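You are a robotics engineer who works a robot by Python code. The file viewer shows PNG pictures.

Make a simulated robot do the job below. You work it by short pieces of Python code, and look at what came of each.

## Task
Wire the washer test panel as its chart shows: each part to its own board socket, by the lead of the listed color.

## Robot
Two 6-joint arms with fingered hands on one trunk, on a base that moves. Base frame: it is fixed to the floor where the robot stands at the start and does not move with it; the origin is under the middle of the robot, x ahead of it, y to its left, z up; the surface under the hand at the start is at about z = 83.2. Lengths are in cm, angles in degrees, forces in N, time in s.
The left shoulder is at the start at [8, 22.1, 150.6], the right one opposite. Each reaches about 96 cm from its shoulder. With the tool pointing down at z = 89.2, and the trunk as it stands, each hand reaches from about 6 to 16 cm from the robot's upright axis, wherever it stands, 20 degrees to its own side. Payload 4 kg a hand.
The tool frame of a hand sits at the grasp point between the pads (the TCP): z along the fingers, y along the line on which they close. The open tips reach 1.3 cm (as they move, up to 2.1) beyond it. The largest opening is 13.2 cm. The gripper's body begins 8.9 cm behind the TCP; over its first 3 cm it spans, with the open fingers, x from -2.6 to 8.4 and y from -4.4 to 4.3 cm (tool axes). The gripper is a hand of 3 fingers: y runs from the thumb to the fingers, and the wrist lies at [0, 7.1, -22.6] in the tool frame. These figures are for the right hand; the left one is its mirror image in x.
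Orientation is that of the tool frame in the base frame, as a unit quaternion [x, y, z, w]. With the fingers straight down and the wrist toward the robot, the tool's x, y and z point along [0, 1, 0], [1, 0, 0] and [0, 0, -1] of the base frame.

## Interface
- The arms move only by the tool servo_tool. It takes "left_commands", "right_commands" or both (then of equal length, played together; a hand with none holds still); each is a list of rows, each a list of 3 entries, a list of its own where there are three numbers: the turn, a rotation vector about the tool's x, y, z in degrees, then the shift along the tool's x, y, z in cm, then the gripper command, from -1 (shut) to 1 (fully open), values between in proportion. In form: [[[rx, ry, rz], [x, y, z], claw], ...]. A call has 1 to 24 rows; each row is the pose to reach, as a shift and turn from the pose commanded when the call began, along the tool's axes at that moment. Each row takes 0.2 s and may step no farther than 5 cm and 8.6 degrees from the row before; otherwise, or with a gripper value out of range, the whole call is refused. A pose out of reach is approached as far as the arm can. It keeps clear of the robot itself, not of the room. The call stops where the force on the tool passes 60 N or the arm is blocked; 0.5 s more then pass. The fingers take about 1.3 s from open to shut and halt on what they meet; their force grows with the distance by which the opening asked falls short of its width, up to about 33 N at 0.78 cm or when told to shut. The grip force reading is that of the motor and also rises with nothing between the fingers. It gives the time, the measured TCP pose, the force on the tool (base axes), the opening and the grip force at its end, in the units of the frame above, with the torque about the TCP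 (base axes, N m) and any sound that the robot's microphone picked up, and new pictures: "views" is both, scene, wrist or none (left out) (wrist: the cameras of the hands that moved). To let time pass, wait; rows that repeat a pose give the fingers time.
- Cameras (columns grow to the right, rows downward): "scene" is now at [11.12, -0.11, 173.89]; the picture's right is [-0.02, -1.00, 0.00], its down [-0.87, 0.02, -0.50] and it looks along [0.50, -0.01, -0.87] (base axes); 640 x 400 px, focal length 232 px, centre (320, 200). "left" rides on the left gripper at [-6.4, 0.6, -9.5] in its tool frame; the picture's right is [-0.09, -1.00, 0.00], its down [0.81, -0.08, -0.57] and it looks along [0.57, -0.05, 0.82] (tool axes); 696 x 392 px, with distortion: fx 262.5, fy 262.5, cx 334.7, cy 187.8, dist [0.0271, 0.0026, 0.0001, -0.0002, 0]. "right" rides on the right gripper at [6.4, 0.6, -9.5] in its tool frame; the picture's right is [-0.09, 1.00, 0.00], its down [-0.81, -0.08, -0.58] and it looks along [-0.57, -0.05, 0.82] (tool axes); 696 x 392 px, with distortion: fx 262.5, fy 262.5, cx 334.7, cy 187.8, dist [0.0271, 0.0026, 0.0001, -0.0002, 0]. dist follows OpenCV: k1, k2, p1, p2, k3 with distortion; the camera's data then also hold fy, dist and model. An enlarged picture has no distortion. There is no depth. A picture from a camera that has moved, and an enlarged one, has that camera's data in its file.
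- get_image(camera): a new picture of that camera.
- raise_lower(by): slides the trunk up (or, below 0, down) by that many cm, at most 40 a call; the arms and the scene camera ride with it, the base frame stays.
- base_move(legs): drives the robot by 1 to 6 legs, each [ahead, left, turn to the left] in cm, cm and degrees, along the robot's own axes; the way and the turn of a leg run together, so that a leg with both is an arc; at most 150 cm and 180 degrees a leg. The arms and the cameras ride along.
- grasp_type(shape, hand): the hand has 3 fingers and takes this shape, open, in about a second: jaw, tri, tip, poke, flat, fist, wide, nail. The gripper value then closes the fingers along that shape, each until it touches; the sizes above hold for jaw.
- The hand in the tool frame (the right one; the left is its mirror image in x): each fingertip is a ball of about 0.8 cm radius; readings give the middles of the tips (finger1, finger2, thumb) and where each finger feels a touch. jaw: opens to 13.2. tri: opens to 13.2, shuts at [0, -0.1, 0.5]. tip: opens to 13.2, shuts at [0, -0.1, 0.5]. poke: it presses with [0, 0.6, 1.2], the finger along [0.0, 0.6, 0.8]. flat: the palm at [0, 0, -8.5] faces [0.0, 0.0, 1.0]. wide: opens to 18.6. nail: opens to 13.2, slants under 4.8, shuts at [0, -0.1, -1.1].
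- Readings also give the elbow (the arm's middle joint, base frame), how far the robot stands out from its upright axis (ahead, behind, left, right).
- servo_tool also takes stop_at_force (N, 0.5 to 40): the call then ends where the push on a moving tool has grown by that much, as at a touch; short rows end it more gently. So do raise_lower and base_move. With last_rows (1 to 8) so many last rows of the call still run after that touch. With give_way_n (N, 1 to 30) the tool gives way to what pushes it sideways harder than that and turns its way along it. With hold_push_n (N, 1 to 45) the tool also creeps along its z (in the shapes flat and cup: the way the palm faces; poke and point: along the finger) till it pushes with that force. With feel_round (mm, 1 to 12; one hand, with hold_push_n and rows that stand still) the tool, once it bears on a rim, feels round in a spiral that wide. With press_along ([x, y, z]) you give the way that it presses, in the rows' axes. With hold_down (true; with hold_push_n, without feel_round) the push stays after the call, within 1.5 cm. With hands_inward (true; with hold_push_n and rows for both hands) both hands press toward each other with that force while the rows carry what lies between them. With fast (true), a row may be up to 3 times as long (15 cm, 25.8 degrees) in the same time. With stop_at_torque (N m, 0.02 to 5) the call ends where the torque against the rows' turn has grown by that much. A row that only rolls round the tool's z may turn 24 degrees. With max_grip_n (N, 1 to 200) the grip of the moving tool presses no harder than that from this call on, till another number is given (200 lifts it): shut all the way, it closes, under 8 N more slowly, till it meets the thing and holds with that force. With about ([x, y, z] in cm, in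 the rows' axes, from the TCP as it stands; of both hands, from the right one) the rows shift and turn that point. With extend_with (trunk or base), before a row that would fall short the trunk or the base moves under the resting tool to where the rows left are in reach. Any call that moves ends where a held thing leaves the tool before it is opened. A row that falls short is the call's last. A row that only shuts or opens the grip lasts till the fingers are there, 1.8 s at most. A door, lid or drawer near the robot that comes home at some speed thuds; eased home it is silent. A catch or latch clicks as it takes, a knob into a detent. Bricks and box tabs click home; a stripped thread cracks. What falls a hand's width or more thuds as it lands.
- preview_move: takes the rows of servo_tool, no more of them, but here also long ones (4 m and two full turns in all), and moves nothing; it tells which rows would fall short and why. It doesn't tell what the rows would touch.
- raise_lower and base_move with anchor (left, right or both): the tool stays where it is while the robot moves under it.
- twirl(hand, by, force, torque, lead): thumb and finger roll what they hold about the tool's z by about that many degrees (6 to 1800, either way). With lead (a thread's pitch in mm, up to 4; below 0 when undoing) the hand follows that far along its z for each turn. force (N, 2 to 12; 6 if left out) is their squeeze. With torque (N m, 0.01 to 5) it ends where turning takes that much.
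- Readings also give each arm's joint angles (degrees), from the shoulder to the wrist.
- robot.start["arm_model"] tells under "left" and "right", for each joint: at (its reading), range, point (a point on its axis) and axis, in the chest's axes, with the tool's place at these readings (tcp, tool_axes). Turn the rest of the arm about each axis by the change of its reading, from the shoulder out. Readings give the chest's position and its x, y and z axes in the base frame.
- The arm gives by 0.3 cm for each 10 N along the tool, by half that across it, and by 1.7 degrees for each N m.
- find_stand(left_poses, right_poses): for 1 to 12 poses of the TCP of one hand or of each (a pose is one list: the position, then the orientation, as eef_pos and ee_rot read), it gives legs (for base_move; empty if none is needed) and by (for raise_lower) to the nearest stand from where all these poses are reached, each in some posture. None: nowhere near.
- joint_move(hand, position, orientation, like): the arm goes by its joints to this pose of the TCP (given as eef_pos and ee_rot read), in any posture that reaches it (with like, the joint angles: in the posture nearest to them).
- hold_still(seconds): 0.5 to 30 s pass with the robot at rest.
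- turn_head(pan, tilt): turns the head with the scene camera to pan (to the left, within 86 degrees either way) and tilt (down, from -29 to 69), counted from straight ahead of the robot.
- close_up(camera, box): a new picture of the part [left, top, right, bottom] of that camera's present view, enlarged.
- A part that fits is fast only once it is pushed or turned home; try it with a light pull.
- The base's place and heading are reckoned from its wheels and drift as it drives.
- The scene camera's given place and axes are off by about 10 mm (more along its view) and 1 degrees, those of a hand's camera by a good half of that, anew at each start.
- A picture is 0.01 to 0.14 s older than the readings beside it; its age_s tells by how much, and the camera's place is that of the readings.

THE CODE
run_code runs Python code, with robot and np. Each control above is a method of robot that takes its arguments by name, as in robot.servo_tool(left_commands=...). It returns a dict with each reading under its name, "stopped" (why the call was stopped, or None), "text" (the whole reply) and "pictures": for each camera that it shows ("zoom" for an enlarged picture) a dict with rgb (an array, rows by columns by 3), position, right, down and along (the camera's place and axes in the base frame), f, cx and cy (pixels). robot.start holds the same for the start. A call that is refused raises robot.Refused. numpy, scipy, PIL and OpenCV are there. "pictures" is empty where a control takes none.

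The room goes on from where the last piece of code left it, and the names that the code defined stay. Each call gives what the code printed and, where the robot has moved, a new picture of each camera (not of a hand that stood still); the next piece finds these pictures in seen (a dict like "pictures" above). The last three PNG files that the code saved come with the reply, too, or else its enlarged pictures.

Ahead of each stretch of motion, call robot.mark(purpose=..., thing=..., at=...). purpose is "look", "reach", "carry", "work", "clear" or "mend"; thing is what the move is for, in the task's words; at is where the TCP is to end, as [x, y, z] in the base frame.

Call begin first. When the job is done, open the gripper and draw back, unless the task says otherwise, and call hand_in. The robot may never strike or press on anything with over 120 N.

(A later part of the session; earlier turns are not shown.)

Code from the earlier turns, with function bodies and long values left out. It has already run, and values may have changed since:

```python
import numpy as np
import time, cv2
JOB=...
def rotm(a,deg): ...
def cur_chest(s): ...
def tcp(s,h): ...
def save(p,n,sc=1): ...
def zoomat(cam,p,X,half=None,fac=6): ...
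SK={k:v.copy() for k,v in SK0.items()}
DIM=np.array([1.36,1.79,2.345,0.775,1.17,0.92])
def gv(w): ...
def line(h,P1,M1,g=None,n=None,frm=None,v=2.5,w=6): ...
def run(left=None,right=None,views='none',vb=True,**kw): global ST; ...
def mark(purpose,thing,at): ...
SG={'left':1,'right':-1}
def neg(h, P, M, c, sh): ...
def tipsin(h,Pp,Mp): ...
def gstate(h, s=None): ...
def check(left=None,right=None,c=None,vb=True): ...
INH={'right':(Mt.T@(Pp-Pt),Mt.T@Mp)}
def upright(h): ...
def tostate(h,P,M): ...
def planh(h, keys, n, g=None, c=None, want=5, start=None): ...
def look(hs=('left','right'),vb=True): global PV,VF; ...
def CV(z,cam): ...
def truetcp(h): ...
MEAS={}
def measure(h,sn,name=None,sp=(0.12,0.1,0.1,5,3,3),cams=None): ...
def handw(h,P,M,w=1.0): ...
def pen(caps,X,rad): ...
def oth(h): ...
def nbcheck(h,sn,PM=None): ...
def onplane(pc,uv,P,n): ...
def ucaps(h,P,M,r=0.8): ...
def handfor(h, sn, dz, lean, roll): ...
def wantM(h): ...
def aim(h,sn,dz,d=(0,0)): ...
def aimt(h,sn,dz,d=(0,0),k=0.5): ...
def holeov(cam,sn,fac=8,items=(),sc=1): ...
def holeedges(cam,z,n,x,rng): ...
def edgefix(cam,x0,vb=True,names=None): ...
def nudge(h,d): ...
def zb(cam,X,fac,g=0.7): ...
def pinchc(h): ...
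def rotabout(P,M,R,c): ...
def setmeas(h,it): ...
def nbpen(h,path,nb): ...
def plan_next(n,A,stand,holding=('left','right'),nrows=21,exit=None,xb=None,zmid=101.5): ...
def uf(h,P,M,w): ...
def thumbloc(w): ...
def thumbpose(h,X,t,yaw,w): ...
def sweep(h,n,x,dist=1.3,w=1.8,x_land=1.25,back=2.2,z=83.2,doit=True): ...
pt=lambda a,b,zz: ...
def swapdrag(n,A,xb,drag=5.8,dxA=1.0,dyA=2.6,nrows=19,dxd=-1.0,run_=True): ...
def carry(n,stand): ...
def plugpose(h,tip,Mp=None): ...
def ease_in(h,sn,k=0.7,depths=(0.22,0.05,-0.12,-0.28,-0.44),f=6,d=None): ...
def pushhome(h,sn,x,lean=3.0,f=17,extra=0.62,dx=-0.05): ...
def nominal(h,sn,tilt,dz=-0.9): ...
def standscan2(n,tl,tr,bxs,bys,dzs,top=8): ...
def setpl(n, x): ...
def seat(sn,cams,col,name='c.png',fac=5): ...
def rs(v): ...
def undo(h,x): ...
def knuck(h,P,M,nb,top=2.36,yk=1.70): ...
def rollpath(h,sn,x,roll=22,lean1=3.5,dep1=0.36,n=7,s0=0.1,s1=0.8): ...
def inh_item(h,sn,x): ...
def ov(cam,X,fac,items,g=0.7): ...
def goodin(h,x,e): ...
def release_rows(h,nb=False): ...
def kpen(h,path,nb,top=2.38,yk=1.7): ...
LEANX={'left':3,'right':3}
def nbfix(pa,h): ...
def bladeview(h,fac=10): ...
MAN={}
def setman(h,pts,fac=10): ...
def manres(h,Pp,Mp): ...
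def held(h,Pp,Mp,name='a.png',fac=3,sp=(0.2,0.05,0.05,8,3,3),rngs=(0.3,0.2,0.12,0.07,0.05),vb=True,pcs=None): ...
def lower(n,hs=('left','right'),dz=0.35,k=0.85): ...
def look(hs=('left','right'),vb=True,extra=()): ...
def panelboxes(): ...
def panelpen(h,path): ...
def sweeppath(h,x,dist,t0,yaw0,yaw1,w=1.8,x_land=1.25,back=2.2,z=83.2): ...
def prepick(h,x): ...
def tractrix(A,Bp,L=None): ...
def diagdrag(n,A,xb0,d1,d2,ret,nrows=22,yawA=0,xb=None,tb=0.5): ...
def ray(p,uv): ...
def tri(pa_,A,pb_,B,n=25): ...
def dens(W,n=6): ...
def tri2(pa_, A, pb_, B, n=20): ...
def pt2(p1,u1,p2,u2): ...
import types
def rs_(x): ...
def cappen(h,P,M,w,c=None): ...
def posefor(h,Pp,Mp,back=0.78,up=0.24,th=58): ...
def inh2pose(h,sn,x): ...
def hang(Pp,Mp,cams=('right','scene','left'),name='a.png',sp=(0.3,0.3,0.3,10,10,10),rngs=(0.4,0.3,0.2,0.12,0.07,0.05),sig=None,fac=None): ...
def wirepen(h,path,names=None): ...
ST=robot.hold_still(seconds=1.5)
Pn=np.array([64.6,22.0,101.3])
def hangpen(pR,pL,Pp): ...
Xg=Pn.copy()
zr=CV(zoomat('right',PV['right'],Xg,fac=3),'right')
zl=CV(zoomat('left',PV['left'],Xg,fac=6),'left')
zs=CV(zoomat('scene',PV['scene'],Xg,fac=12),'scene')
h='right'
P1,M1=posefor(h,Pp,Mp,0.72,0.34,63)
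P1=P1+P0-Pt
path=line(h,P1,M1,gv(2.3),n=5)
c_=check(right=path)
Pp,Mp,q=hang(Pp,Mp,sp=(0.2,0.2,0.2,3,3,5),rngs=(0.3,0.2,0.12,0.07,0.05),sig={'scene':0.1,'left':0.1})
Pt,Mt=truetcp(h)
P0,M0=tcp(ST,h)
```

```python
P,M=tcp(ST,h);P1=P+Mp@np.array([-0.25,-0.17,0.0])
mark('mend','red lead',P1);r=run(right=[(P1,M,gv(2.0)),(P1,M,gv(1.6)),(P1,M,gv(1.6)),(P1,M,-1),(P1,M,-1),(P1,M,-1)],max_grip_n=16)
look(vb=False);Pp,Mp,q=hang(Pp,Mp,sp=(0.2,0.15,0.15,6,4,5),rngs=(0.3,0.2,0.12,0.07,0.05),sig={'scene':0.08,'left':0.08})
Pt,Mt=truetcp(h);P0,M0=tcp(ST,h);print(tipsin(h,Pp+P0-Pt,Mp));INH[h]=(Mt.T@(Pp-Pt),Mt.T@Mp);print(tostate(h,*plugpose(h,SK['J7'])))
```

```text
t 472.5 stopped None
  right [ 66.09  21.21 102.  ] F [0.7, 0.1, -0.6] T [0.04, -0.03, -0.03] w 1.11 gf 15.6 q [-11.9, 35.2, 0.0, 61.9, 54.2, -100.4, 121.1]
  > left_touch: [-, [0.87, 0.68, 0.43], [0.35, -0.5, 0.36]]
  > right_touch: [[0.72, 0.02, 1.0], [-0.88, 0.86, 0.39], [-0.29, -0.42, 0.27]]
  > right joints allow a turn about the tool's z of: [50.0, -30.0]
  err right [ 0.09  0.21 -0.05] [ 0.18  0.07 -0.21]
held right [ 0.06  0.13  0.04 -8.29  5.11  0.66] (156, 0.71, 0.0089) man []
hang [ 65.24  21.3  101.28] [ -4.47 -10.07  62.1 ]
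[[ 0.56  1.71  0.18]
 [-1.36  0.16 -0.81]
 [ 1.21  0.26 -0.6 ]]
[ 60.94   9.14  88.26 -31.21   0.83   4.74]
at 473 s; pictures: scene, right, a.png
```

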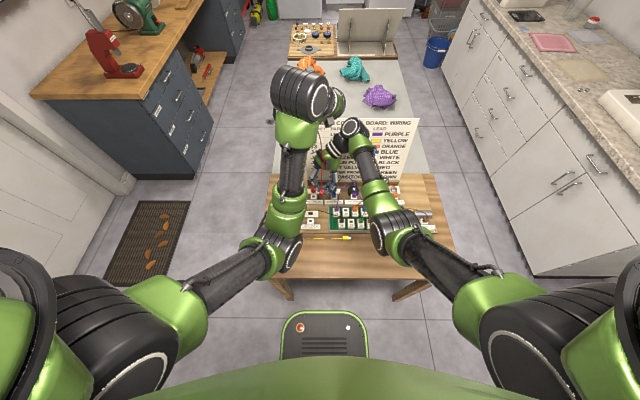

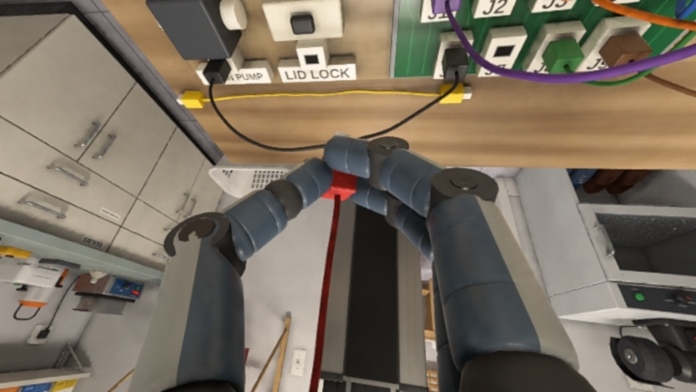

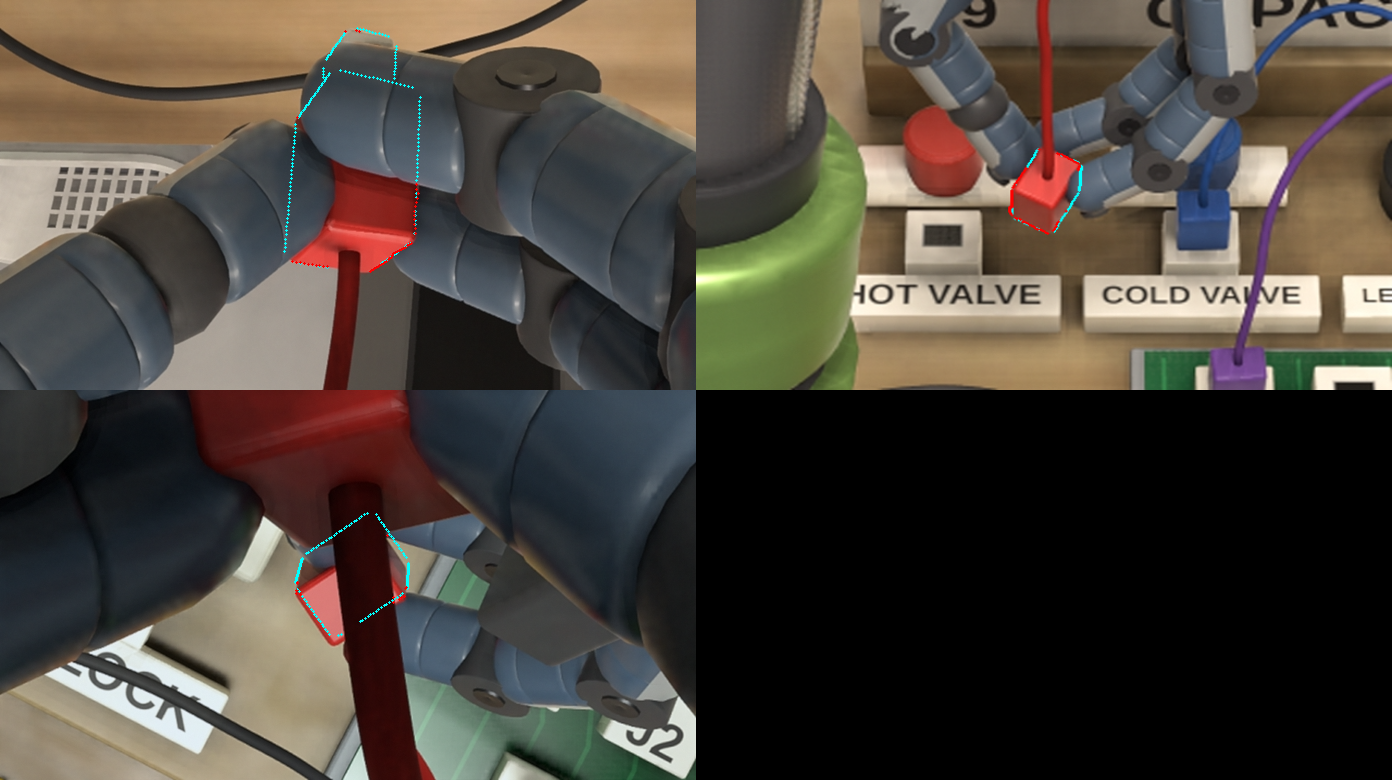

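```python
LEANX.update(left=3,right=9)
tL=tostate('left',*plugpose('left',SK['HOT']+[0,0,1.3]));tR=tostate('right',*plugpose('right',SK['J7']+[0,0,1.3]));gl,gr=gstate('left'),gstate('right');print(tL,tR,gl,gr)
pa={'left':planh('left',[(0.4,[69.5,26,113,15,-25,-8]),(0.75,[72.6,26,97,-14,-6,0]),(1,tL)],23,-1),
    'right':planh('right',[(0.25,[62.5,17.5,103.5,-27,45,0]),(0.58,[59.6,10,101,-26,14,2]),(0.8,[60.2,9.0,94,-25,4,4]),(1,tR)],23,-1)}
c_=check(pa['left'],pa['right']);print(c_)
print([round(float(np.linalg.norm(tostate('left',*a[:2])[:3]-tostate('right',*b[:2])[:3])),1) for a,b in zip(pa['left'],pa['right'])],np.linalg.norm(gl[:3]-gr[:3]))
for h in SG: print(h,wirepen(h,pa[h])[::2])
```

```text
[ 73.35  25.09  89.84 -26.7    1.1    4.98] [ 60.94   9.43  89.54 -25.19   0.32   4.8 ] [ 67.45  23.25 130.7   33.74 -47.65 -15.99] [ 65.3   21.21 101.84 -25.47  63.09  -1.16]
margins {'left': (10.3, 0, [-26.0, 32.0, 0.0, 122.0, 4.0, -105.0, 130.0]), 'right': (15.4, 0, [-11.0, 34.0, 0.0, 63.0, 54.0, -100.0, 123.0])} 
 arms (6.2, 't3', 'wrist', 3) low {'left': (88.0, 'u1', 22), 'right': (87.8, 'u1', 22)} step [2.5 5.1]
(10.3, 6.2, np.True_)
[27.4, 25.8, 24.1, 22.4, 20.8, 19.4, 18.5, 18.0, 18.0, 18.2, 18.6, 19.3, 20.0, 20.3, 20.6, 20.9, 21.1, 21.1, 20.9, 20.7, 20.5, 20.2, 20.0] 29.012809910191866
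left [(-9.0, '', 'white'), (-9.0, '', 'white'), (-9.0, '', 'white'), (-9.0, '', 'white'), (-9.0, '', 'white'), (-9.0, '', 'white'), (-9.0, '', 'white'), (-9.0, '', 'white'), (-7.9, 'l2', 'black'), (-7.3, 'l3', 'black'), (-7.0, 'l3', 'black'), (-7.1, 'l3', 'black')]
right [(-4.3, 'u2', 'purple'), (-4.5, 'u2', 'purple'), (-5.2, 'u2', 'purple'), (-5.8, 'u1', 'purple'), (-6.5, 'u1', 'purple'), (-6.2, 'u2', 'green'), (-5.1, 'u1', 'green'), (-3.3, 'u1', 'green'), (-1.7, 'cam', 'white'), (0.2, 'cam', 'white'), (1.3, 'cam', 'white'), (1.3, 'cam', 'white')]
at 473 s; pictures: none, as the robot has not moved
```

```python
pa['left']=planh('left',[(0.3,[70,29,122,15,-25,-10]),(0.6,[72.6,28,106.5,-14,-8,0]),(0.82,[73.2,26,96,-24,-1,3]),(1,tL)],23,-1)
c_=check(pa['left'],pa['right']);print(c_)
D=[round(float(np.linalg.norm(tostate('left',*a[:2])[:3]-tostate('right',*b[:2])[:3])),1) for a,b in zip(pa['left'],pa['right'])];print(D)
if c_[0]>2 and c_[1]>2 and c_[2] and max(D)<29:
    mark('mend','red lead',pa['right'][-1][0]);r=run(pa['left'],pa['right'])
    look()
    for h,sn in zip(SG,JOB['red'][:2]): measure(h,sn,sp=(0.2,0.15,0.15,8,5,5))
    save(zoomat('scene',PV['scene'],np.array([67,14,92.]),fac=5),'c.png',2)
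```

```text
margins {'left': (9.2, 0, [-25.0, 33.0, 0.0, 122.0, 5.0, -106.0, 130.0]), 'right': (15.4, 0, [-11.0, 34.0, 0.0, 63.0, 54.0, -100.0, 123.0])} 
 arms (8.4, 't3', 'wrist', 1) low {'left': (88.0, 'u1', 22), 'right': (87.8, 'u1', 22)} step [2.8 6. ]
(9.2, 8.4, np.True_)
[28.1, 27.2, 26.3, 25.5, 24.8, 24.2, 23.9, 23.6, 23.2, 22.9, 22.8, 23.0, 23.1, 22.9, 22.6, 22.3, 22.0, 21.6, 21.2, 20.9, 20.5, 20.3, 20.0]
t 478.4 stopped None
  left [73.73 25.6  90.  ] F [1.6, 0.1, -0.1] T [0.02, 0.01, -0.01] w 0.76 gf 10.1 q [-4.3, 26.7, 0.0, 56.1, 45.0, -52.7, 151.8]
  right [61.22  8.75 89.67] F [-0.1, 0.2, -0.4] T [0.0, 0.0, 0.01] w 0.82 gf 16.0 q [2.7, 4.1, 0.0, 87.7, 42.6, -63.8, 152.7]
  > left_touch: [-, [0.94, 0.6, 0.35], [0.28, -0.6, 0.35]]
  > right_touch: [[0.66, 0.07, 1.12], [-0.95, 0.62, 0.43], [-0.38, -0.43, 0.25]]
  > left joints allow a turn about the tool's z of: [50.0, -10.0]
  > right joints allow a turn about the tool's z of: [10.0, -90.0]
  err left [ 0.1  -0.17  0.08] [-0.11 -0.01 -0.23]
  err right [-0.01 -0.01  0.03] [-0.12 -0.32 -0.2 ]
left edgefix [-0.04  0.08 -0.    0.07  0.01  0.05] {'LID': 36, 'HOT': 23} med 0.004
right edgefix [-0.09 -0.06 -0.07 -0.18  0.14  0.06] {'J7': 36, 'J2': 18} med 0.003
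held left [ 0.06  0.08 -0.02  1.47 -6.07 -0.76] (291, 0.75, 0.0099) man []
   left HOT tip err [ 0.01 -0.24  1.53] rot [4.41 6.02 0.8 ] pts [35, 149, 107]
held right [-0.01 -0.16  0.09  0.15 -1.67 -0.78] (242, 0.8, 0.0069) man []
   right J7 tip err [-0.04  0.38  1.4 ] rot [-8.76  1.39  0.56] pts [46, 114, 82]
at 478 s; pictures: scene, right, left, a.png, b.png, c.png
```

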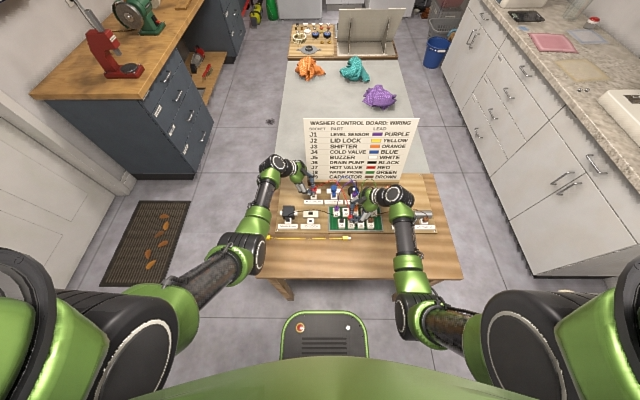

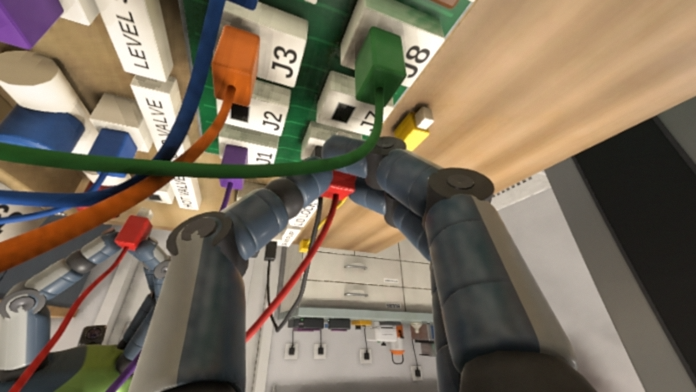

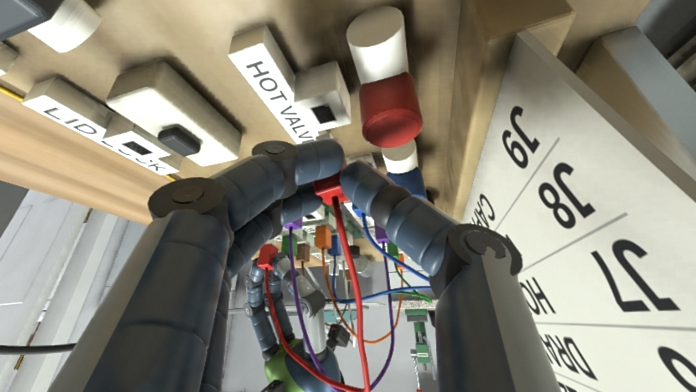

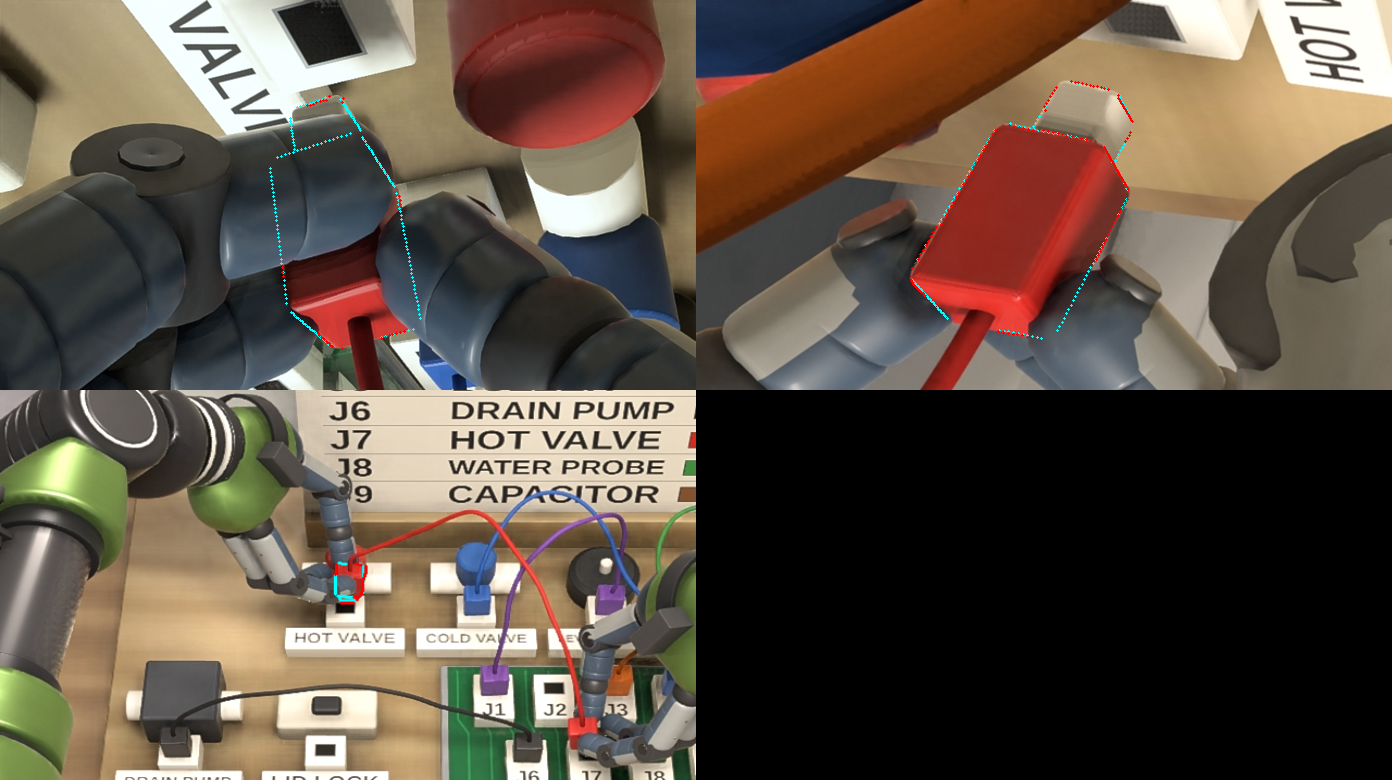

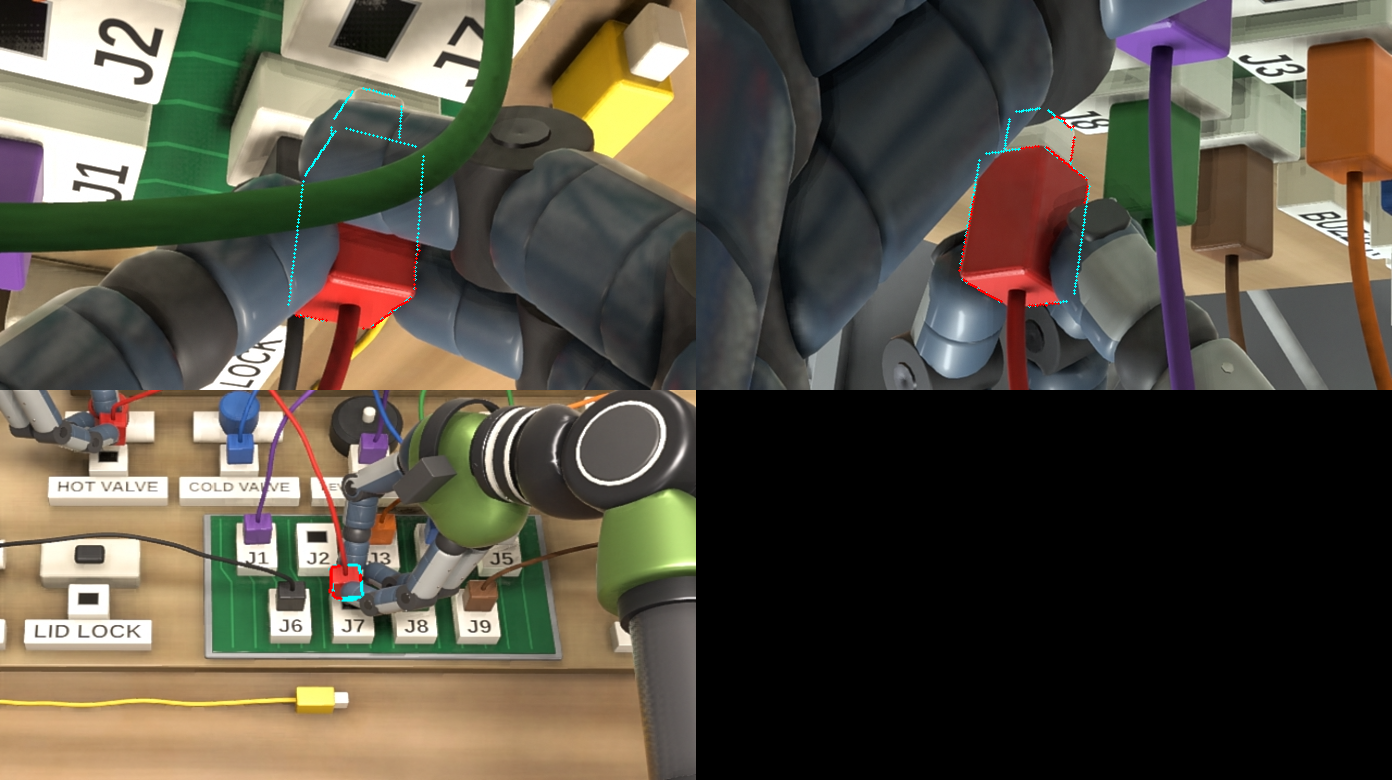

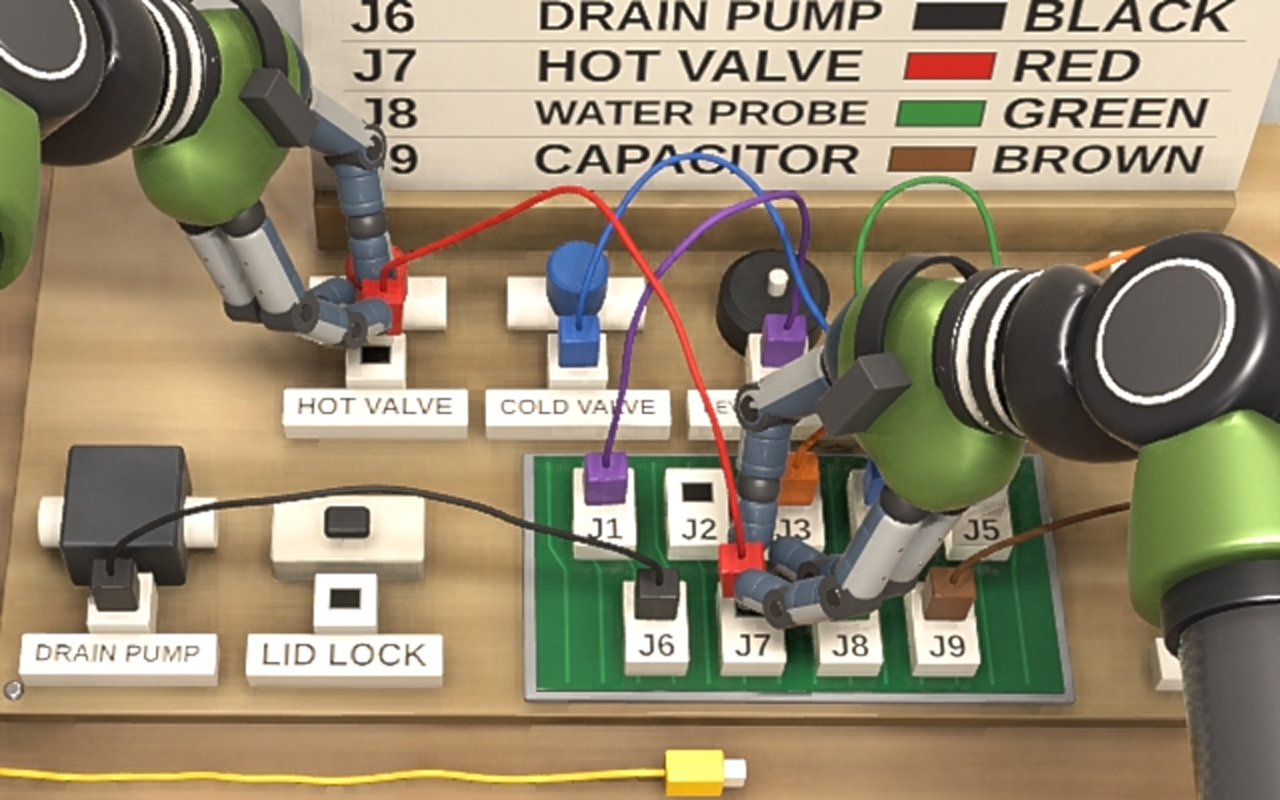

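```python
h='right'
for dz in(0.35,0,-0.2,-0.3): print(dz,[knuck(h,*handfor(h,'J7',dz,le,0),'J8',2.38) for le in(8,9,10,12)])
for dz,le,ro in((-0.45,2,20),(-0.45,2,26),(-0.9,1,26),(-0.9,0,26),(-0.9,1,32)): print(dz,le,ro,knuck(h,*handfor(h,'J7',dz,le,ro),'J8',2.38),tostate(h,*handfor(h,'J7',dz,le,ro)),round(neg(h,*handfor(h,'J7',dz,le,ro),cur_chest(ST),1)[0],1))
for hh in SG:
    Pt,Mt=truetcp(hh);P0,M0=tcp(ST,hh);print(hh,tipsin(hh,MEAS[hh][0]+P0-Pt,MEAS[hh][1]))
```

```text
0.35 [0.13, 0.19, 0.26, 0.38]
0 [0.07, 0.1, 0.13, 0.2]
-0.2 [0.07, 0.1, 0.13, 0.19]
-0.3 [0.07, 0.1, 0.13, 0.19]
-0.45 2 20 -0.04 [ 60.94   8.92  87.87 -12.02  -0.88   2.91] 14.2
-0.45 2 26 0.28 [60.94  8.91 87.86 -6.02 -1.18  2.8 ] 10.3
-0.9 1 26 -0.23 [60.94  8.86 87.4  -7.02 -1.13  2.82] 11.3
-0.9 0 26 -0.29 [60.94  8.82 87.4  -8.02 -1.08  2.84] 12.0
-0.9 1 32 0.09 [60.94  8.85 87.39 -1.01 -1.42  2.69] 7.4
left [[ 0.53 -1.88 -0.06]
 [-1.26 -0.26 -0.91]
 [ 1.29 -0.27 -0.89]]
right [[ 0.6   1.74  0.19]
 [-1.29  0.27 -0.8 ]
 [ 1.21  0.43 -0.72]]
at 478 s; pictures: none, as the robot has not moved
```

```python
LEANX.update(left=3,right=10)
_mark=mark
def mark(purpose,thing,at): _mark('mend' if MEND[0] else purpose,thing,at)
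MEND=[True]
o=lower('red')
```

```text
(14.5, 15.5, np.True_)
t 479.5 stopped None
  left [73.51 25.91 88.83] F [1.1, 0.2, 0.2] T [0.01, 0.0, 0.01] w 0.76 gf 9.9 q [-3.6, 23.7, 0.0, 57.6, 50.7, -49.4, 144.1]
  right [61.12  8.45 88.67] F [-0.6, 0.4, -0.3] T [0.0, -0.01, -0.04] w 0.88 gf 16.0 q [2.7, 3.7, 0.0, 86.6, 42.4, -61.9, 151.0]
  > left_touch: [-, [0.85, 0.72, 0.41], [0.28, -0.64, 0.44]]
  > right_touch: [-, [-0.85, 0.69, 0.38], [-0.2, -0.56, 0.25]]
  > left joints allow a turn about the tool's z of: [50.0, -10.0]
  > right joints allow a turn about the tool's z of: [10.0, -100.0]
  err left [-0.02  0.02 -0.15] [-0.26  0.13 -0.13]
  err right [ 0.02 -0.11 -0.03] [0.11 0.34 0.11]
left edgefix [ 0.    0.04 -0.02  0.19 -0.07 -0.18] {'LID': 36, 'HOT': 14} med 0.009
right edgefix [-0.07  0.   -0.1  -0.1   0.12  0.18] {'J7': 20, 'J2': 18} med 0.004
held left [ 0.01  0.03  0.02 -0.12  0.26  1.21] (155, 0.66, 0.0081) man []
   left HOT tip err [ 0.05 -0.05  0.37] rot [ 3.02  0.65 -0.99] pts [61, 15, 79]
held right [ 0.05 -0.02  0.02 -0.72 -1.01  0.08] (273, 0.75, 0.0087) man []
   right J7 tip err [ 0.04 -0.04  0.33] rot [-10.56   1.49   0.09] pts [20, 162, 91]
at 479 s; pictures: scene, right, left, a.png, b.png, c.png
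```

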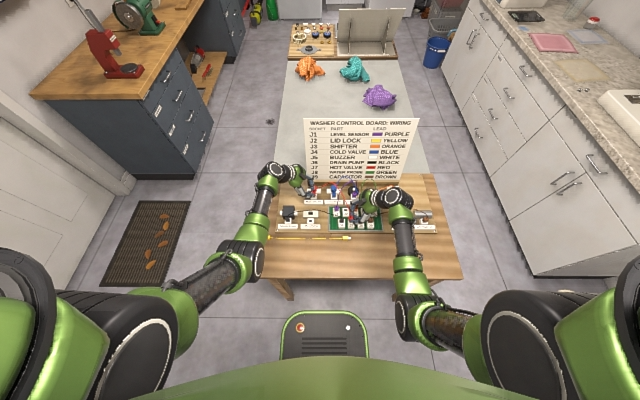

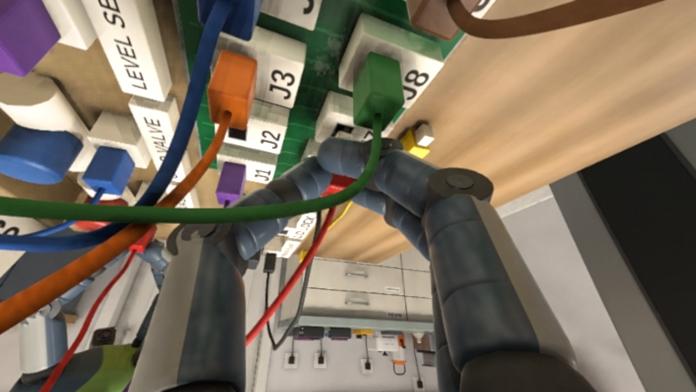

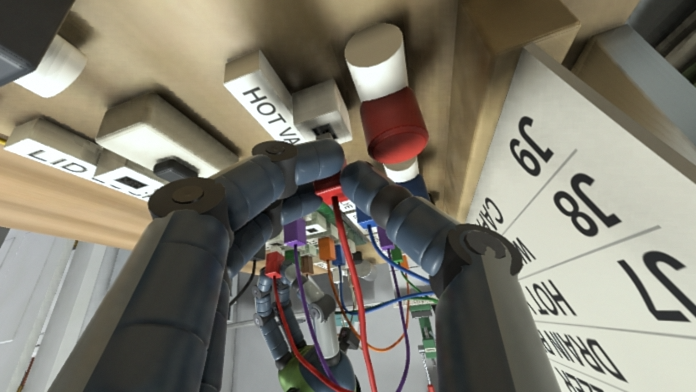

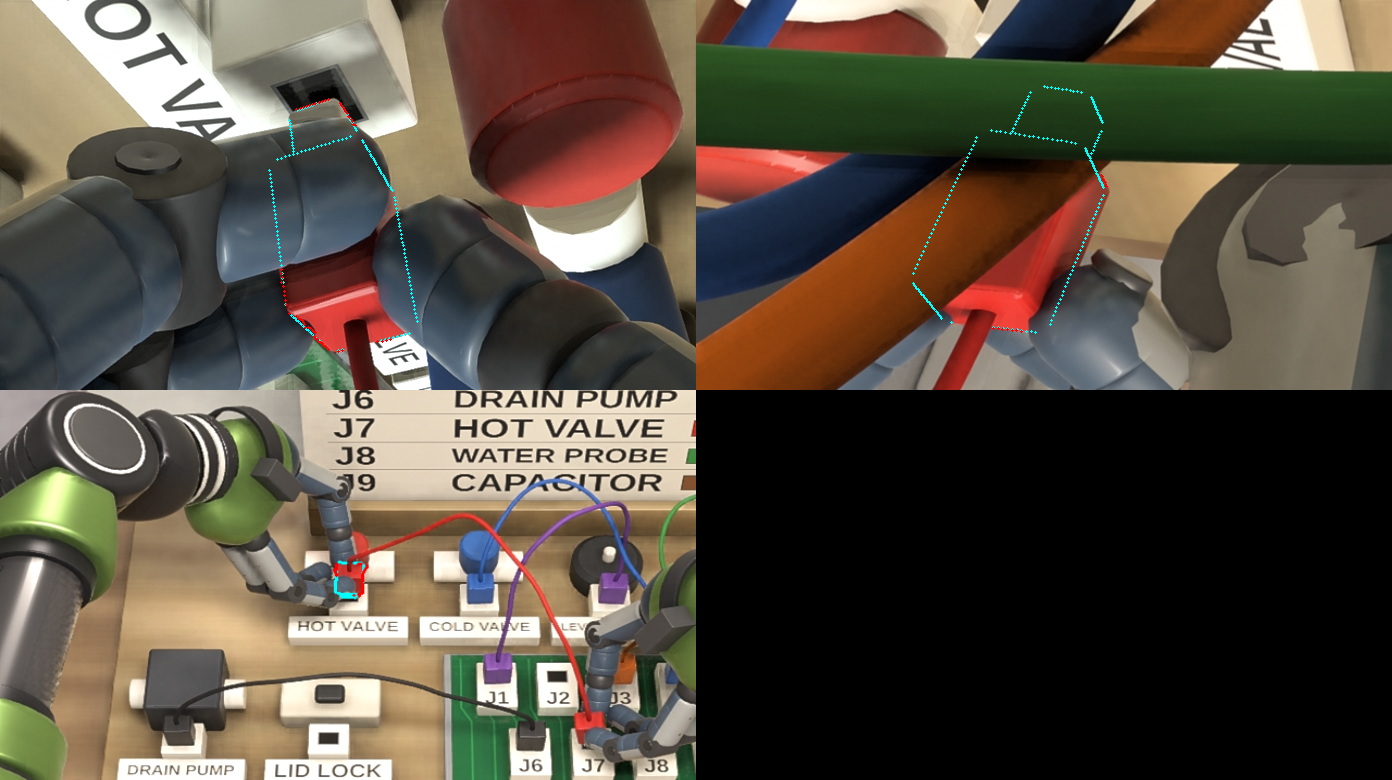

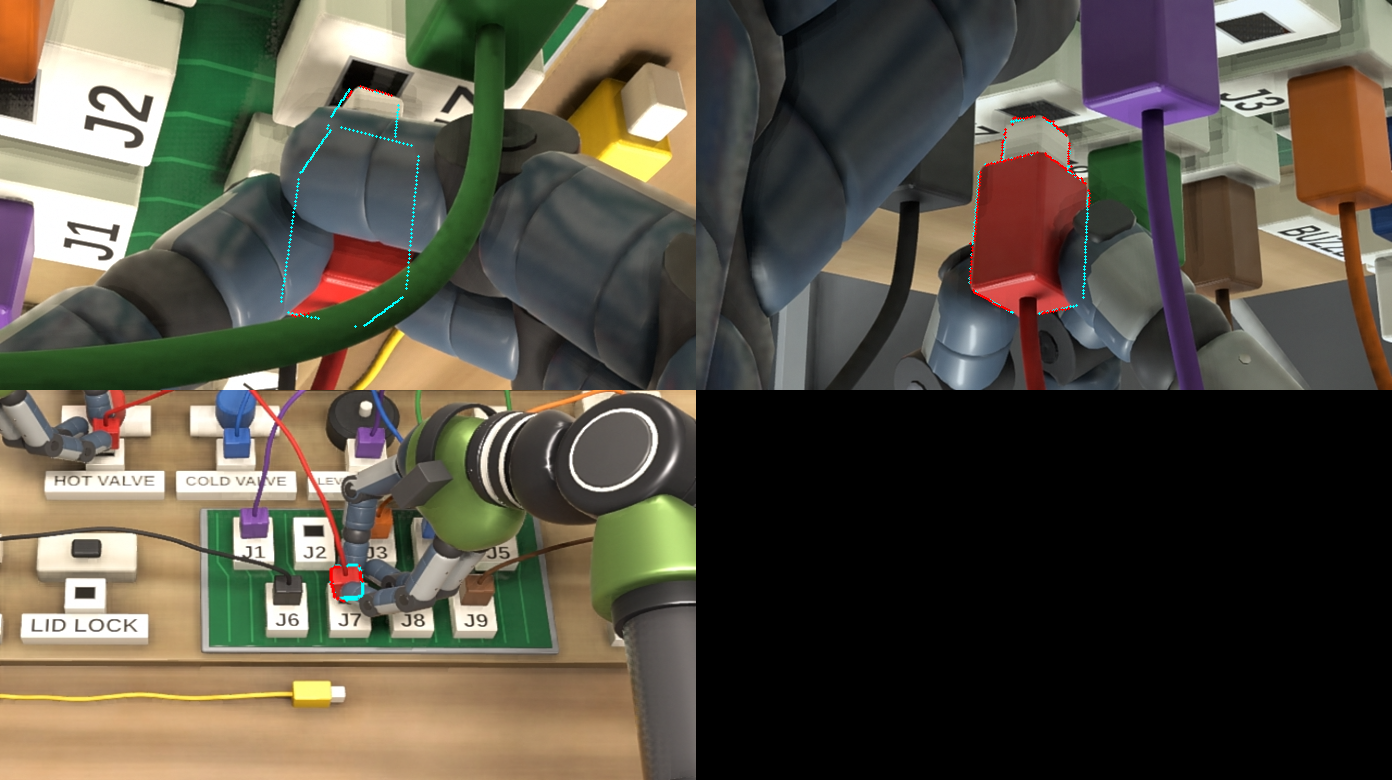

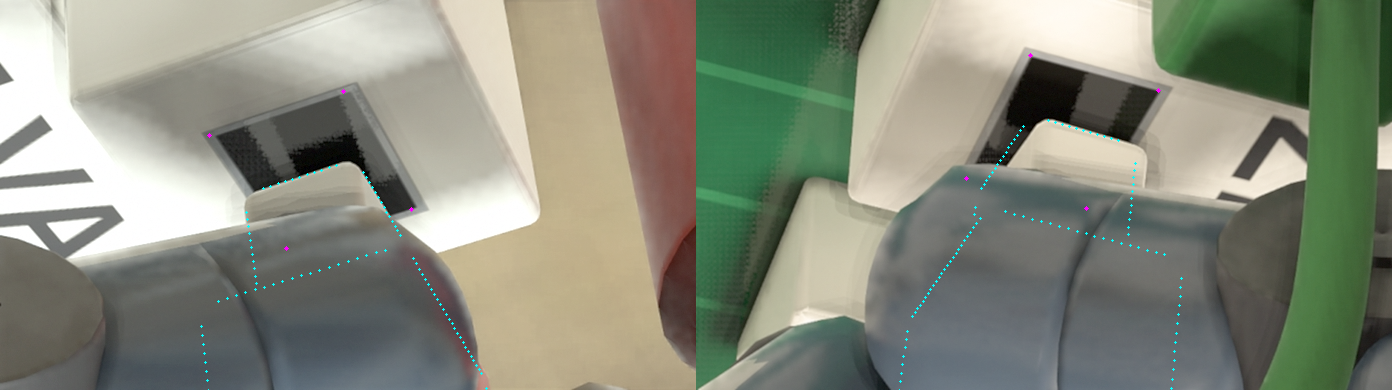

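```python
ims=[bladeview(h)[1] for h in SG];save(np.concatenate(ims,1),'a.png')
```

```text
at 479 s; pictures: a.png
```

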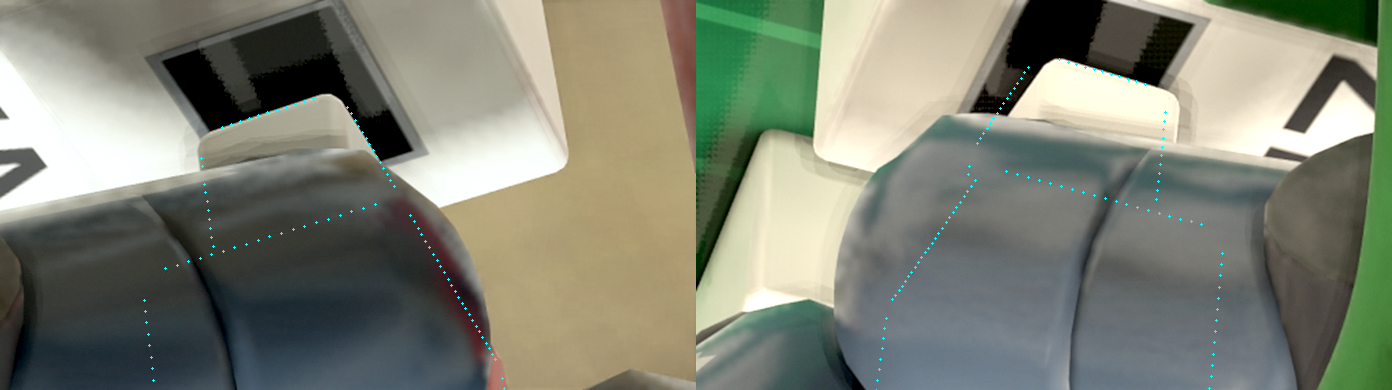

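```python
setman('right',[(1038-696,71),(1016-696,104),(1075-696,62),(1150-696,84),(1179-696,112),(1178-696,135)])
setman('left',[(198,150),(200,165),(225,126),(310,99),(352,120),(368,147)])
MAN_L=MAN['left']
measure('right','J7',sp=(0.1,0.08,0.08,2.5,2,1.5))
VF['left']=edgefix('left',VF['left']+[0.03,0,0,0,0,0],True,names=['HOT'])
measure('left','HOT',sp=(0.1,0.08,0.08,2.5,2,1.5),cams=('left','scene'))
save(np.concatenate([holeov(h,sn,8,[(*MEAS[h],DIM)]) for h,sn in zip(SG,('HOT','J7'))],1),'c.png')
```

```text
Traceback (most recent call last):
  File "code267", line 1, in <module>
    setman('right',[(1038-696,71),(1016-696,104),(1075-696,62),(1150-696,84),(1179-696,112),(1178-696,135)])
    ~~~~~~^^^^^^^^^^^^^^^^^^^^^^^^^^^^^^^^^^^^^^^^^^^^^^^^^^^^^^^^^^^^^^^^^^^^^^^^^^^^^^^^^^^^^^^^^^^^^^^^^^
  File "code182", line 3, in setman
    pc,_=bladeview(h,fac);Pt,Mt=truetcp(h);R=[ray(pc,*p) for p in pts];MAN[h]=(Mt.T@(R[0][0]-Pt),np.array([Mt.T@r[1] for r in R]))
                                              ~~~^^^^^^^
TypeError: ray() takes 2 positional arguments but 3 were given
at 479 s; pictures: 4237_zoom.png
```

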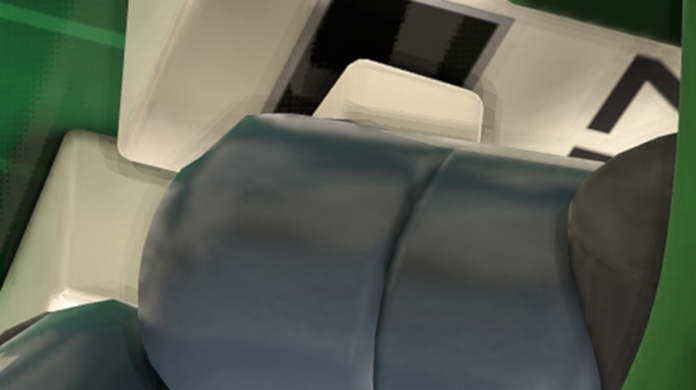

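```python
def ray(p,u,v=None):
    uv=np.array(u,float) if v is None else np.array([u,v],float);x,y=(uv[0]-p['cx'])/p['f'],(uv[1]-p['cy'])/p.get('fy',p['f'])
    if p.get('dist') is not None: x,y=cv2.undistortPoints(np.array([[[x,y]]]),np.eye(3),np.array(p['dist'],float))[0,0]
    d=np.array(p['along'])+np.array(p['right'])*x+np.array(p['down'])*y;return np.array(p['position']),d/np.linalg.norm(d)
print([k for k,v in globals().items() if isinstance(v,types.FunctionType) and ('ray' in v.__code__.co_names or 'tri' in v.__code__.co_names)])
setman('right',[(1038-696,71),(1016-696,104),(1075-696,62),(1150-696,84),(1179-696,112),(1178-696,135)])
setman('left',[(198,150),(200,165),(225,126),(310,99),(352,120),(368,147)])
measure('right','J7',sp=(0.1,0.08,0.08,2.5,2,1.5))
VF['left']=edgefix('left',VF['left']+[0.03,0,0,0,0,0],True,names=['HOT'])
measure('left','HOT',sp=(0.1,0.08,0.08,2.5,2,1.5),cams=('left','scene'))
save(np.concatenate([holeov(h,sn,8,[(*MEAS[h],DIM)]) for h,sn in zip(SG,('HOT','J7'))],1),'c.png')
```

```text
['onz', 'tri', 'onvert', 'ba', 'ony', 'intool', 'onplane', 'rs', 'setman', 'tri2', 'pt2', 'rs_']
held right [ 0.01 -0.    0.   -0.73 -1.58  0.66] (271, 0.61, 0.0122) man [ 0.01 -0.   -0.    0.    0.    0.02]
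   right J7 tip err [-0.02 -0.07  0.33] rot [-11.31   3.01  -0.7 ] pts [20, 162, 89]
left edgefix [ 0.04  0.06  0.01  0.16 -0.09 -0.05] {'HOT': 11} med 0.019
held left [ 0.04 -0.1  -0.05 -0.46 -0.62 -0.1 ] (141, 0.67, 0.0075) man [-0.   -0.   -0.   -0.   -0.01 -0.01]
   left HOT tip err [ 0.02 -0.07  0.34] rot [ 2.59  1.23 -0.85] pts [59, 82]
at 479 s; pictures: b.png, a.png, c.png
```

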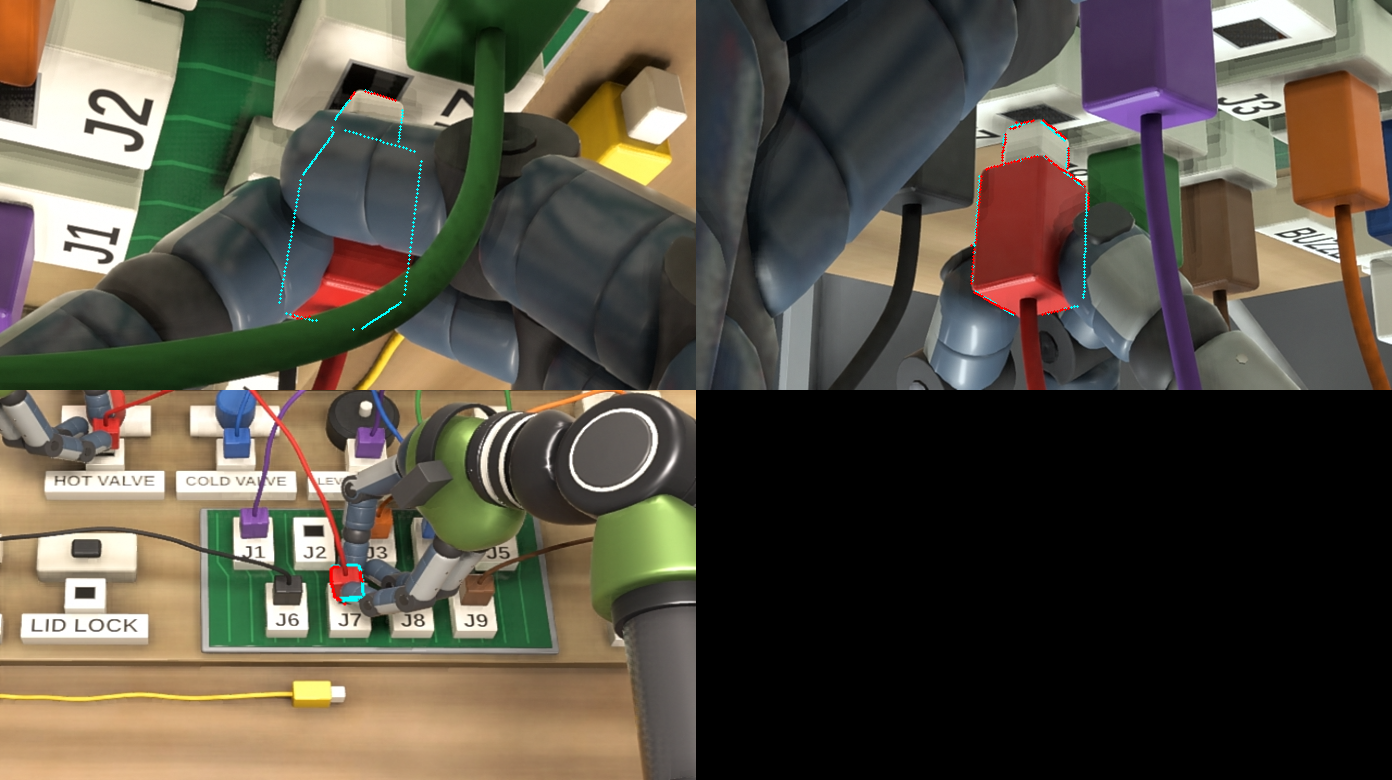

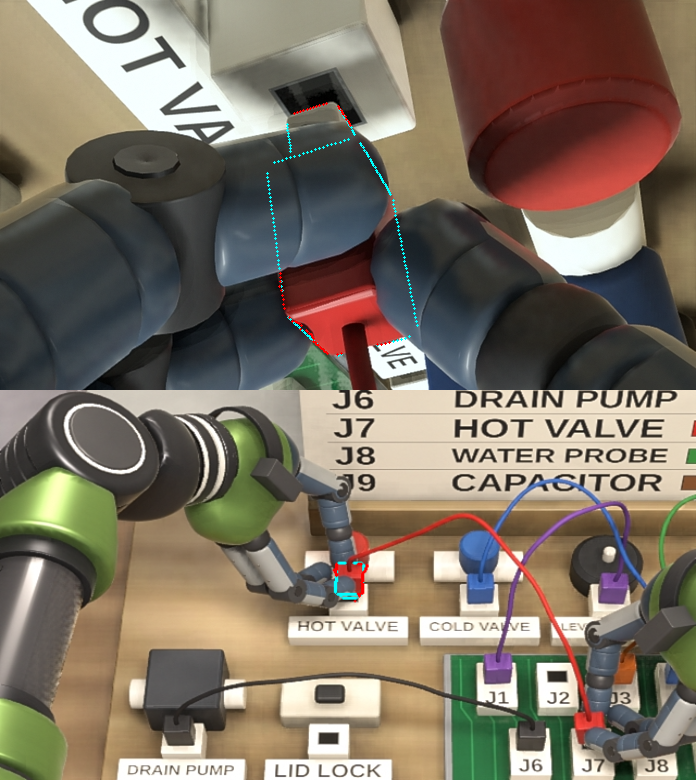

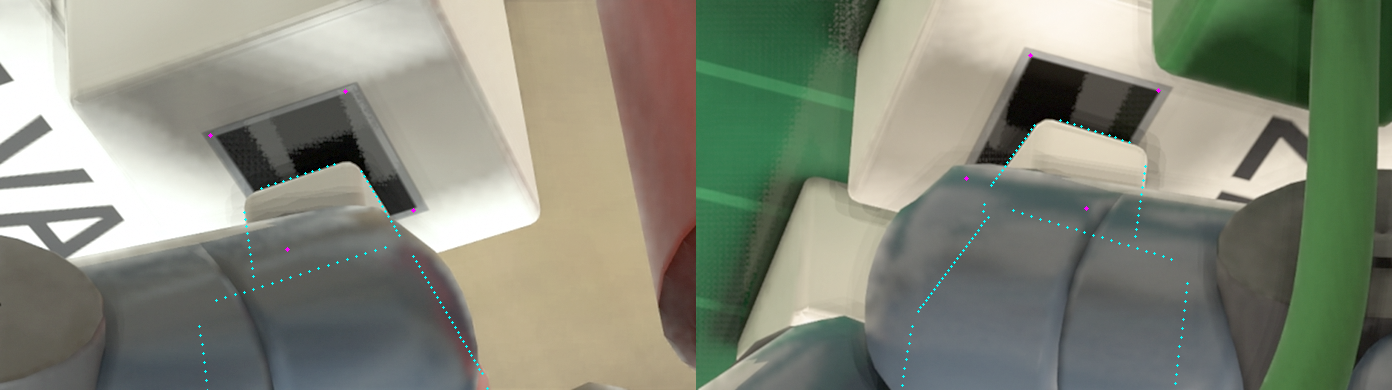

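```python
h,sn='right','J7';LEANX['right']=9.5
x,it,e=ease_in(h,sn,k=0.7,depths=(0.2,0.05,-0.12,-0.26,-0.38),f=5,d=(0,0))
print(x,e)
save(np.concatenate([zb('left',SK[sn]+[0,0,0.5],12,g=0.8),zb('right',SK[sn]+[0,0,0.8],6,g=0.8)],1),'c.png')
```

```text
t 481.2 stopped stopped in row 5 (right hand): the force on the tool changed by as much as was asked; the commanded pose now lies on the row's line, as far along as the tool got
  right [61.11  8.4  88.33] F [0.5, 0.2, 2.0] T [-0.05, 0.01, -0.05] w 0.82 gf 15.8 q [3.5, 2.7, 0.0, 86.6, 45.3, -60.4, 147.7]
  > left_touch: [-, [0.86, 0.67, 0.34], [0.3, -0.61, 0.34]]
  > right_touch: [[1.81, 1.93, -0.54], [-0.89, 0.73, 0.39], [-0.19, -0.43, 0.3]]
  > right joints allow a turn about the tool's z of: [10.0, -100.0]
  > stopped in row 5 (right hand): the force on the tool changed by as much as was asked; the commanded pose now lies on the row's line, as far along as the tool got
  err right [-0.08  0.04  0.25] [-0.01  0.08 -0.35]
  by hand: tip [-0.05 -0.07 -0.05] rot [-10.19   1.04  -0.53]
inhole J7 [ 0.09 -8.49  0.32  0.65 -0.02  0.02] (297, 0.75, 0.0091)
[[ 0.8   1.91 -0.18]
 [-1.38  0.41 -0.81]
 [ 1.17  0.37 -0.74]]
[ 0.09 -8.49  0.32  0.65 -0.02  0.02] [-0.05 -0.07 -0.05]
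at 481 s; pictures: scene, right, b.png, c.png
```

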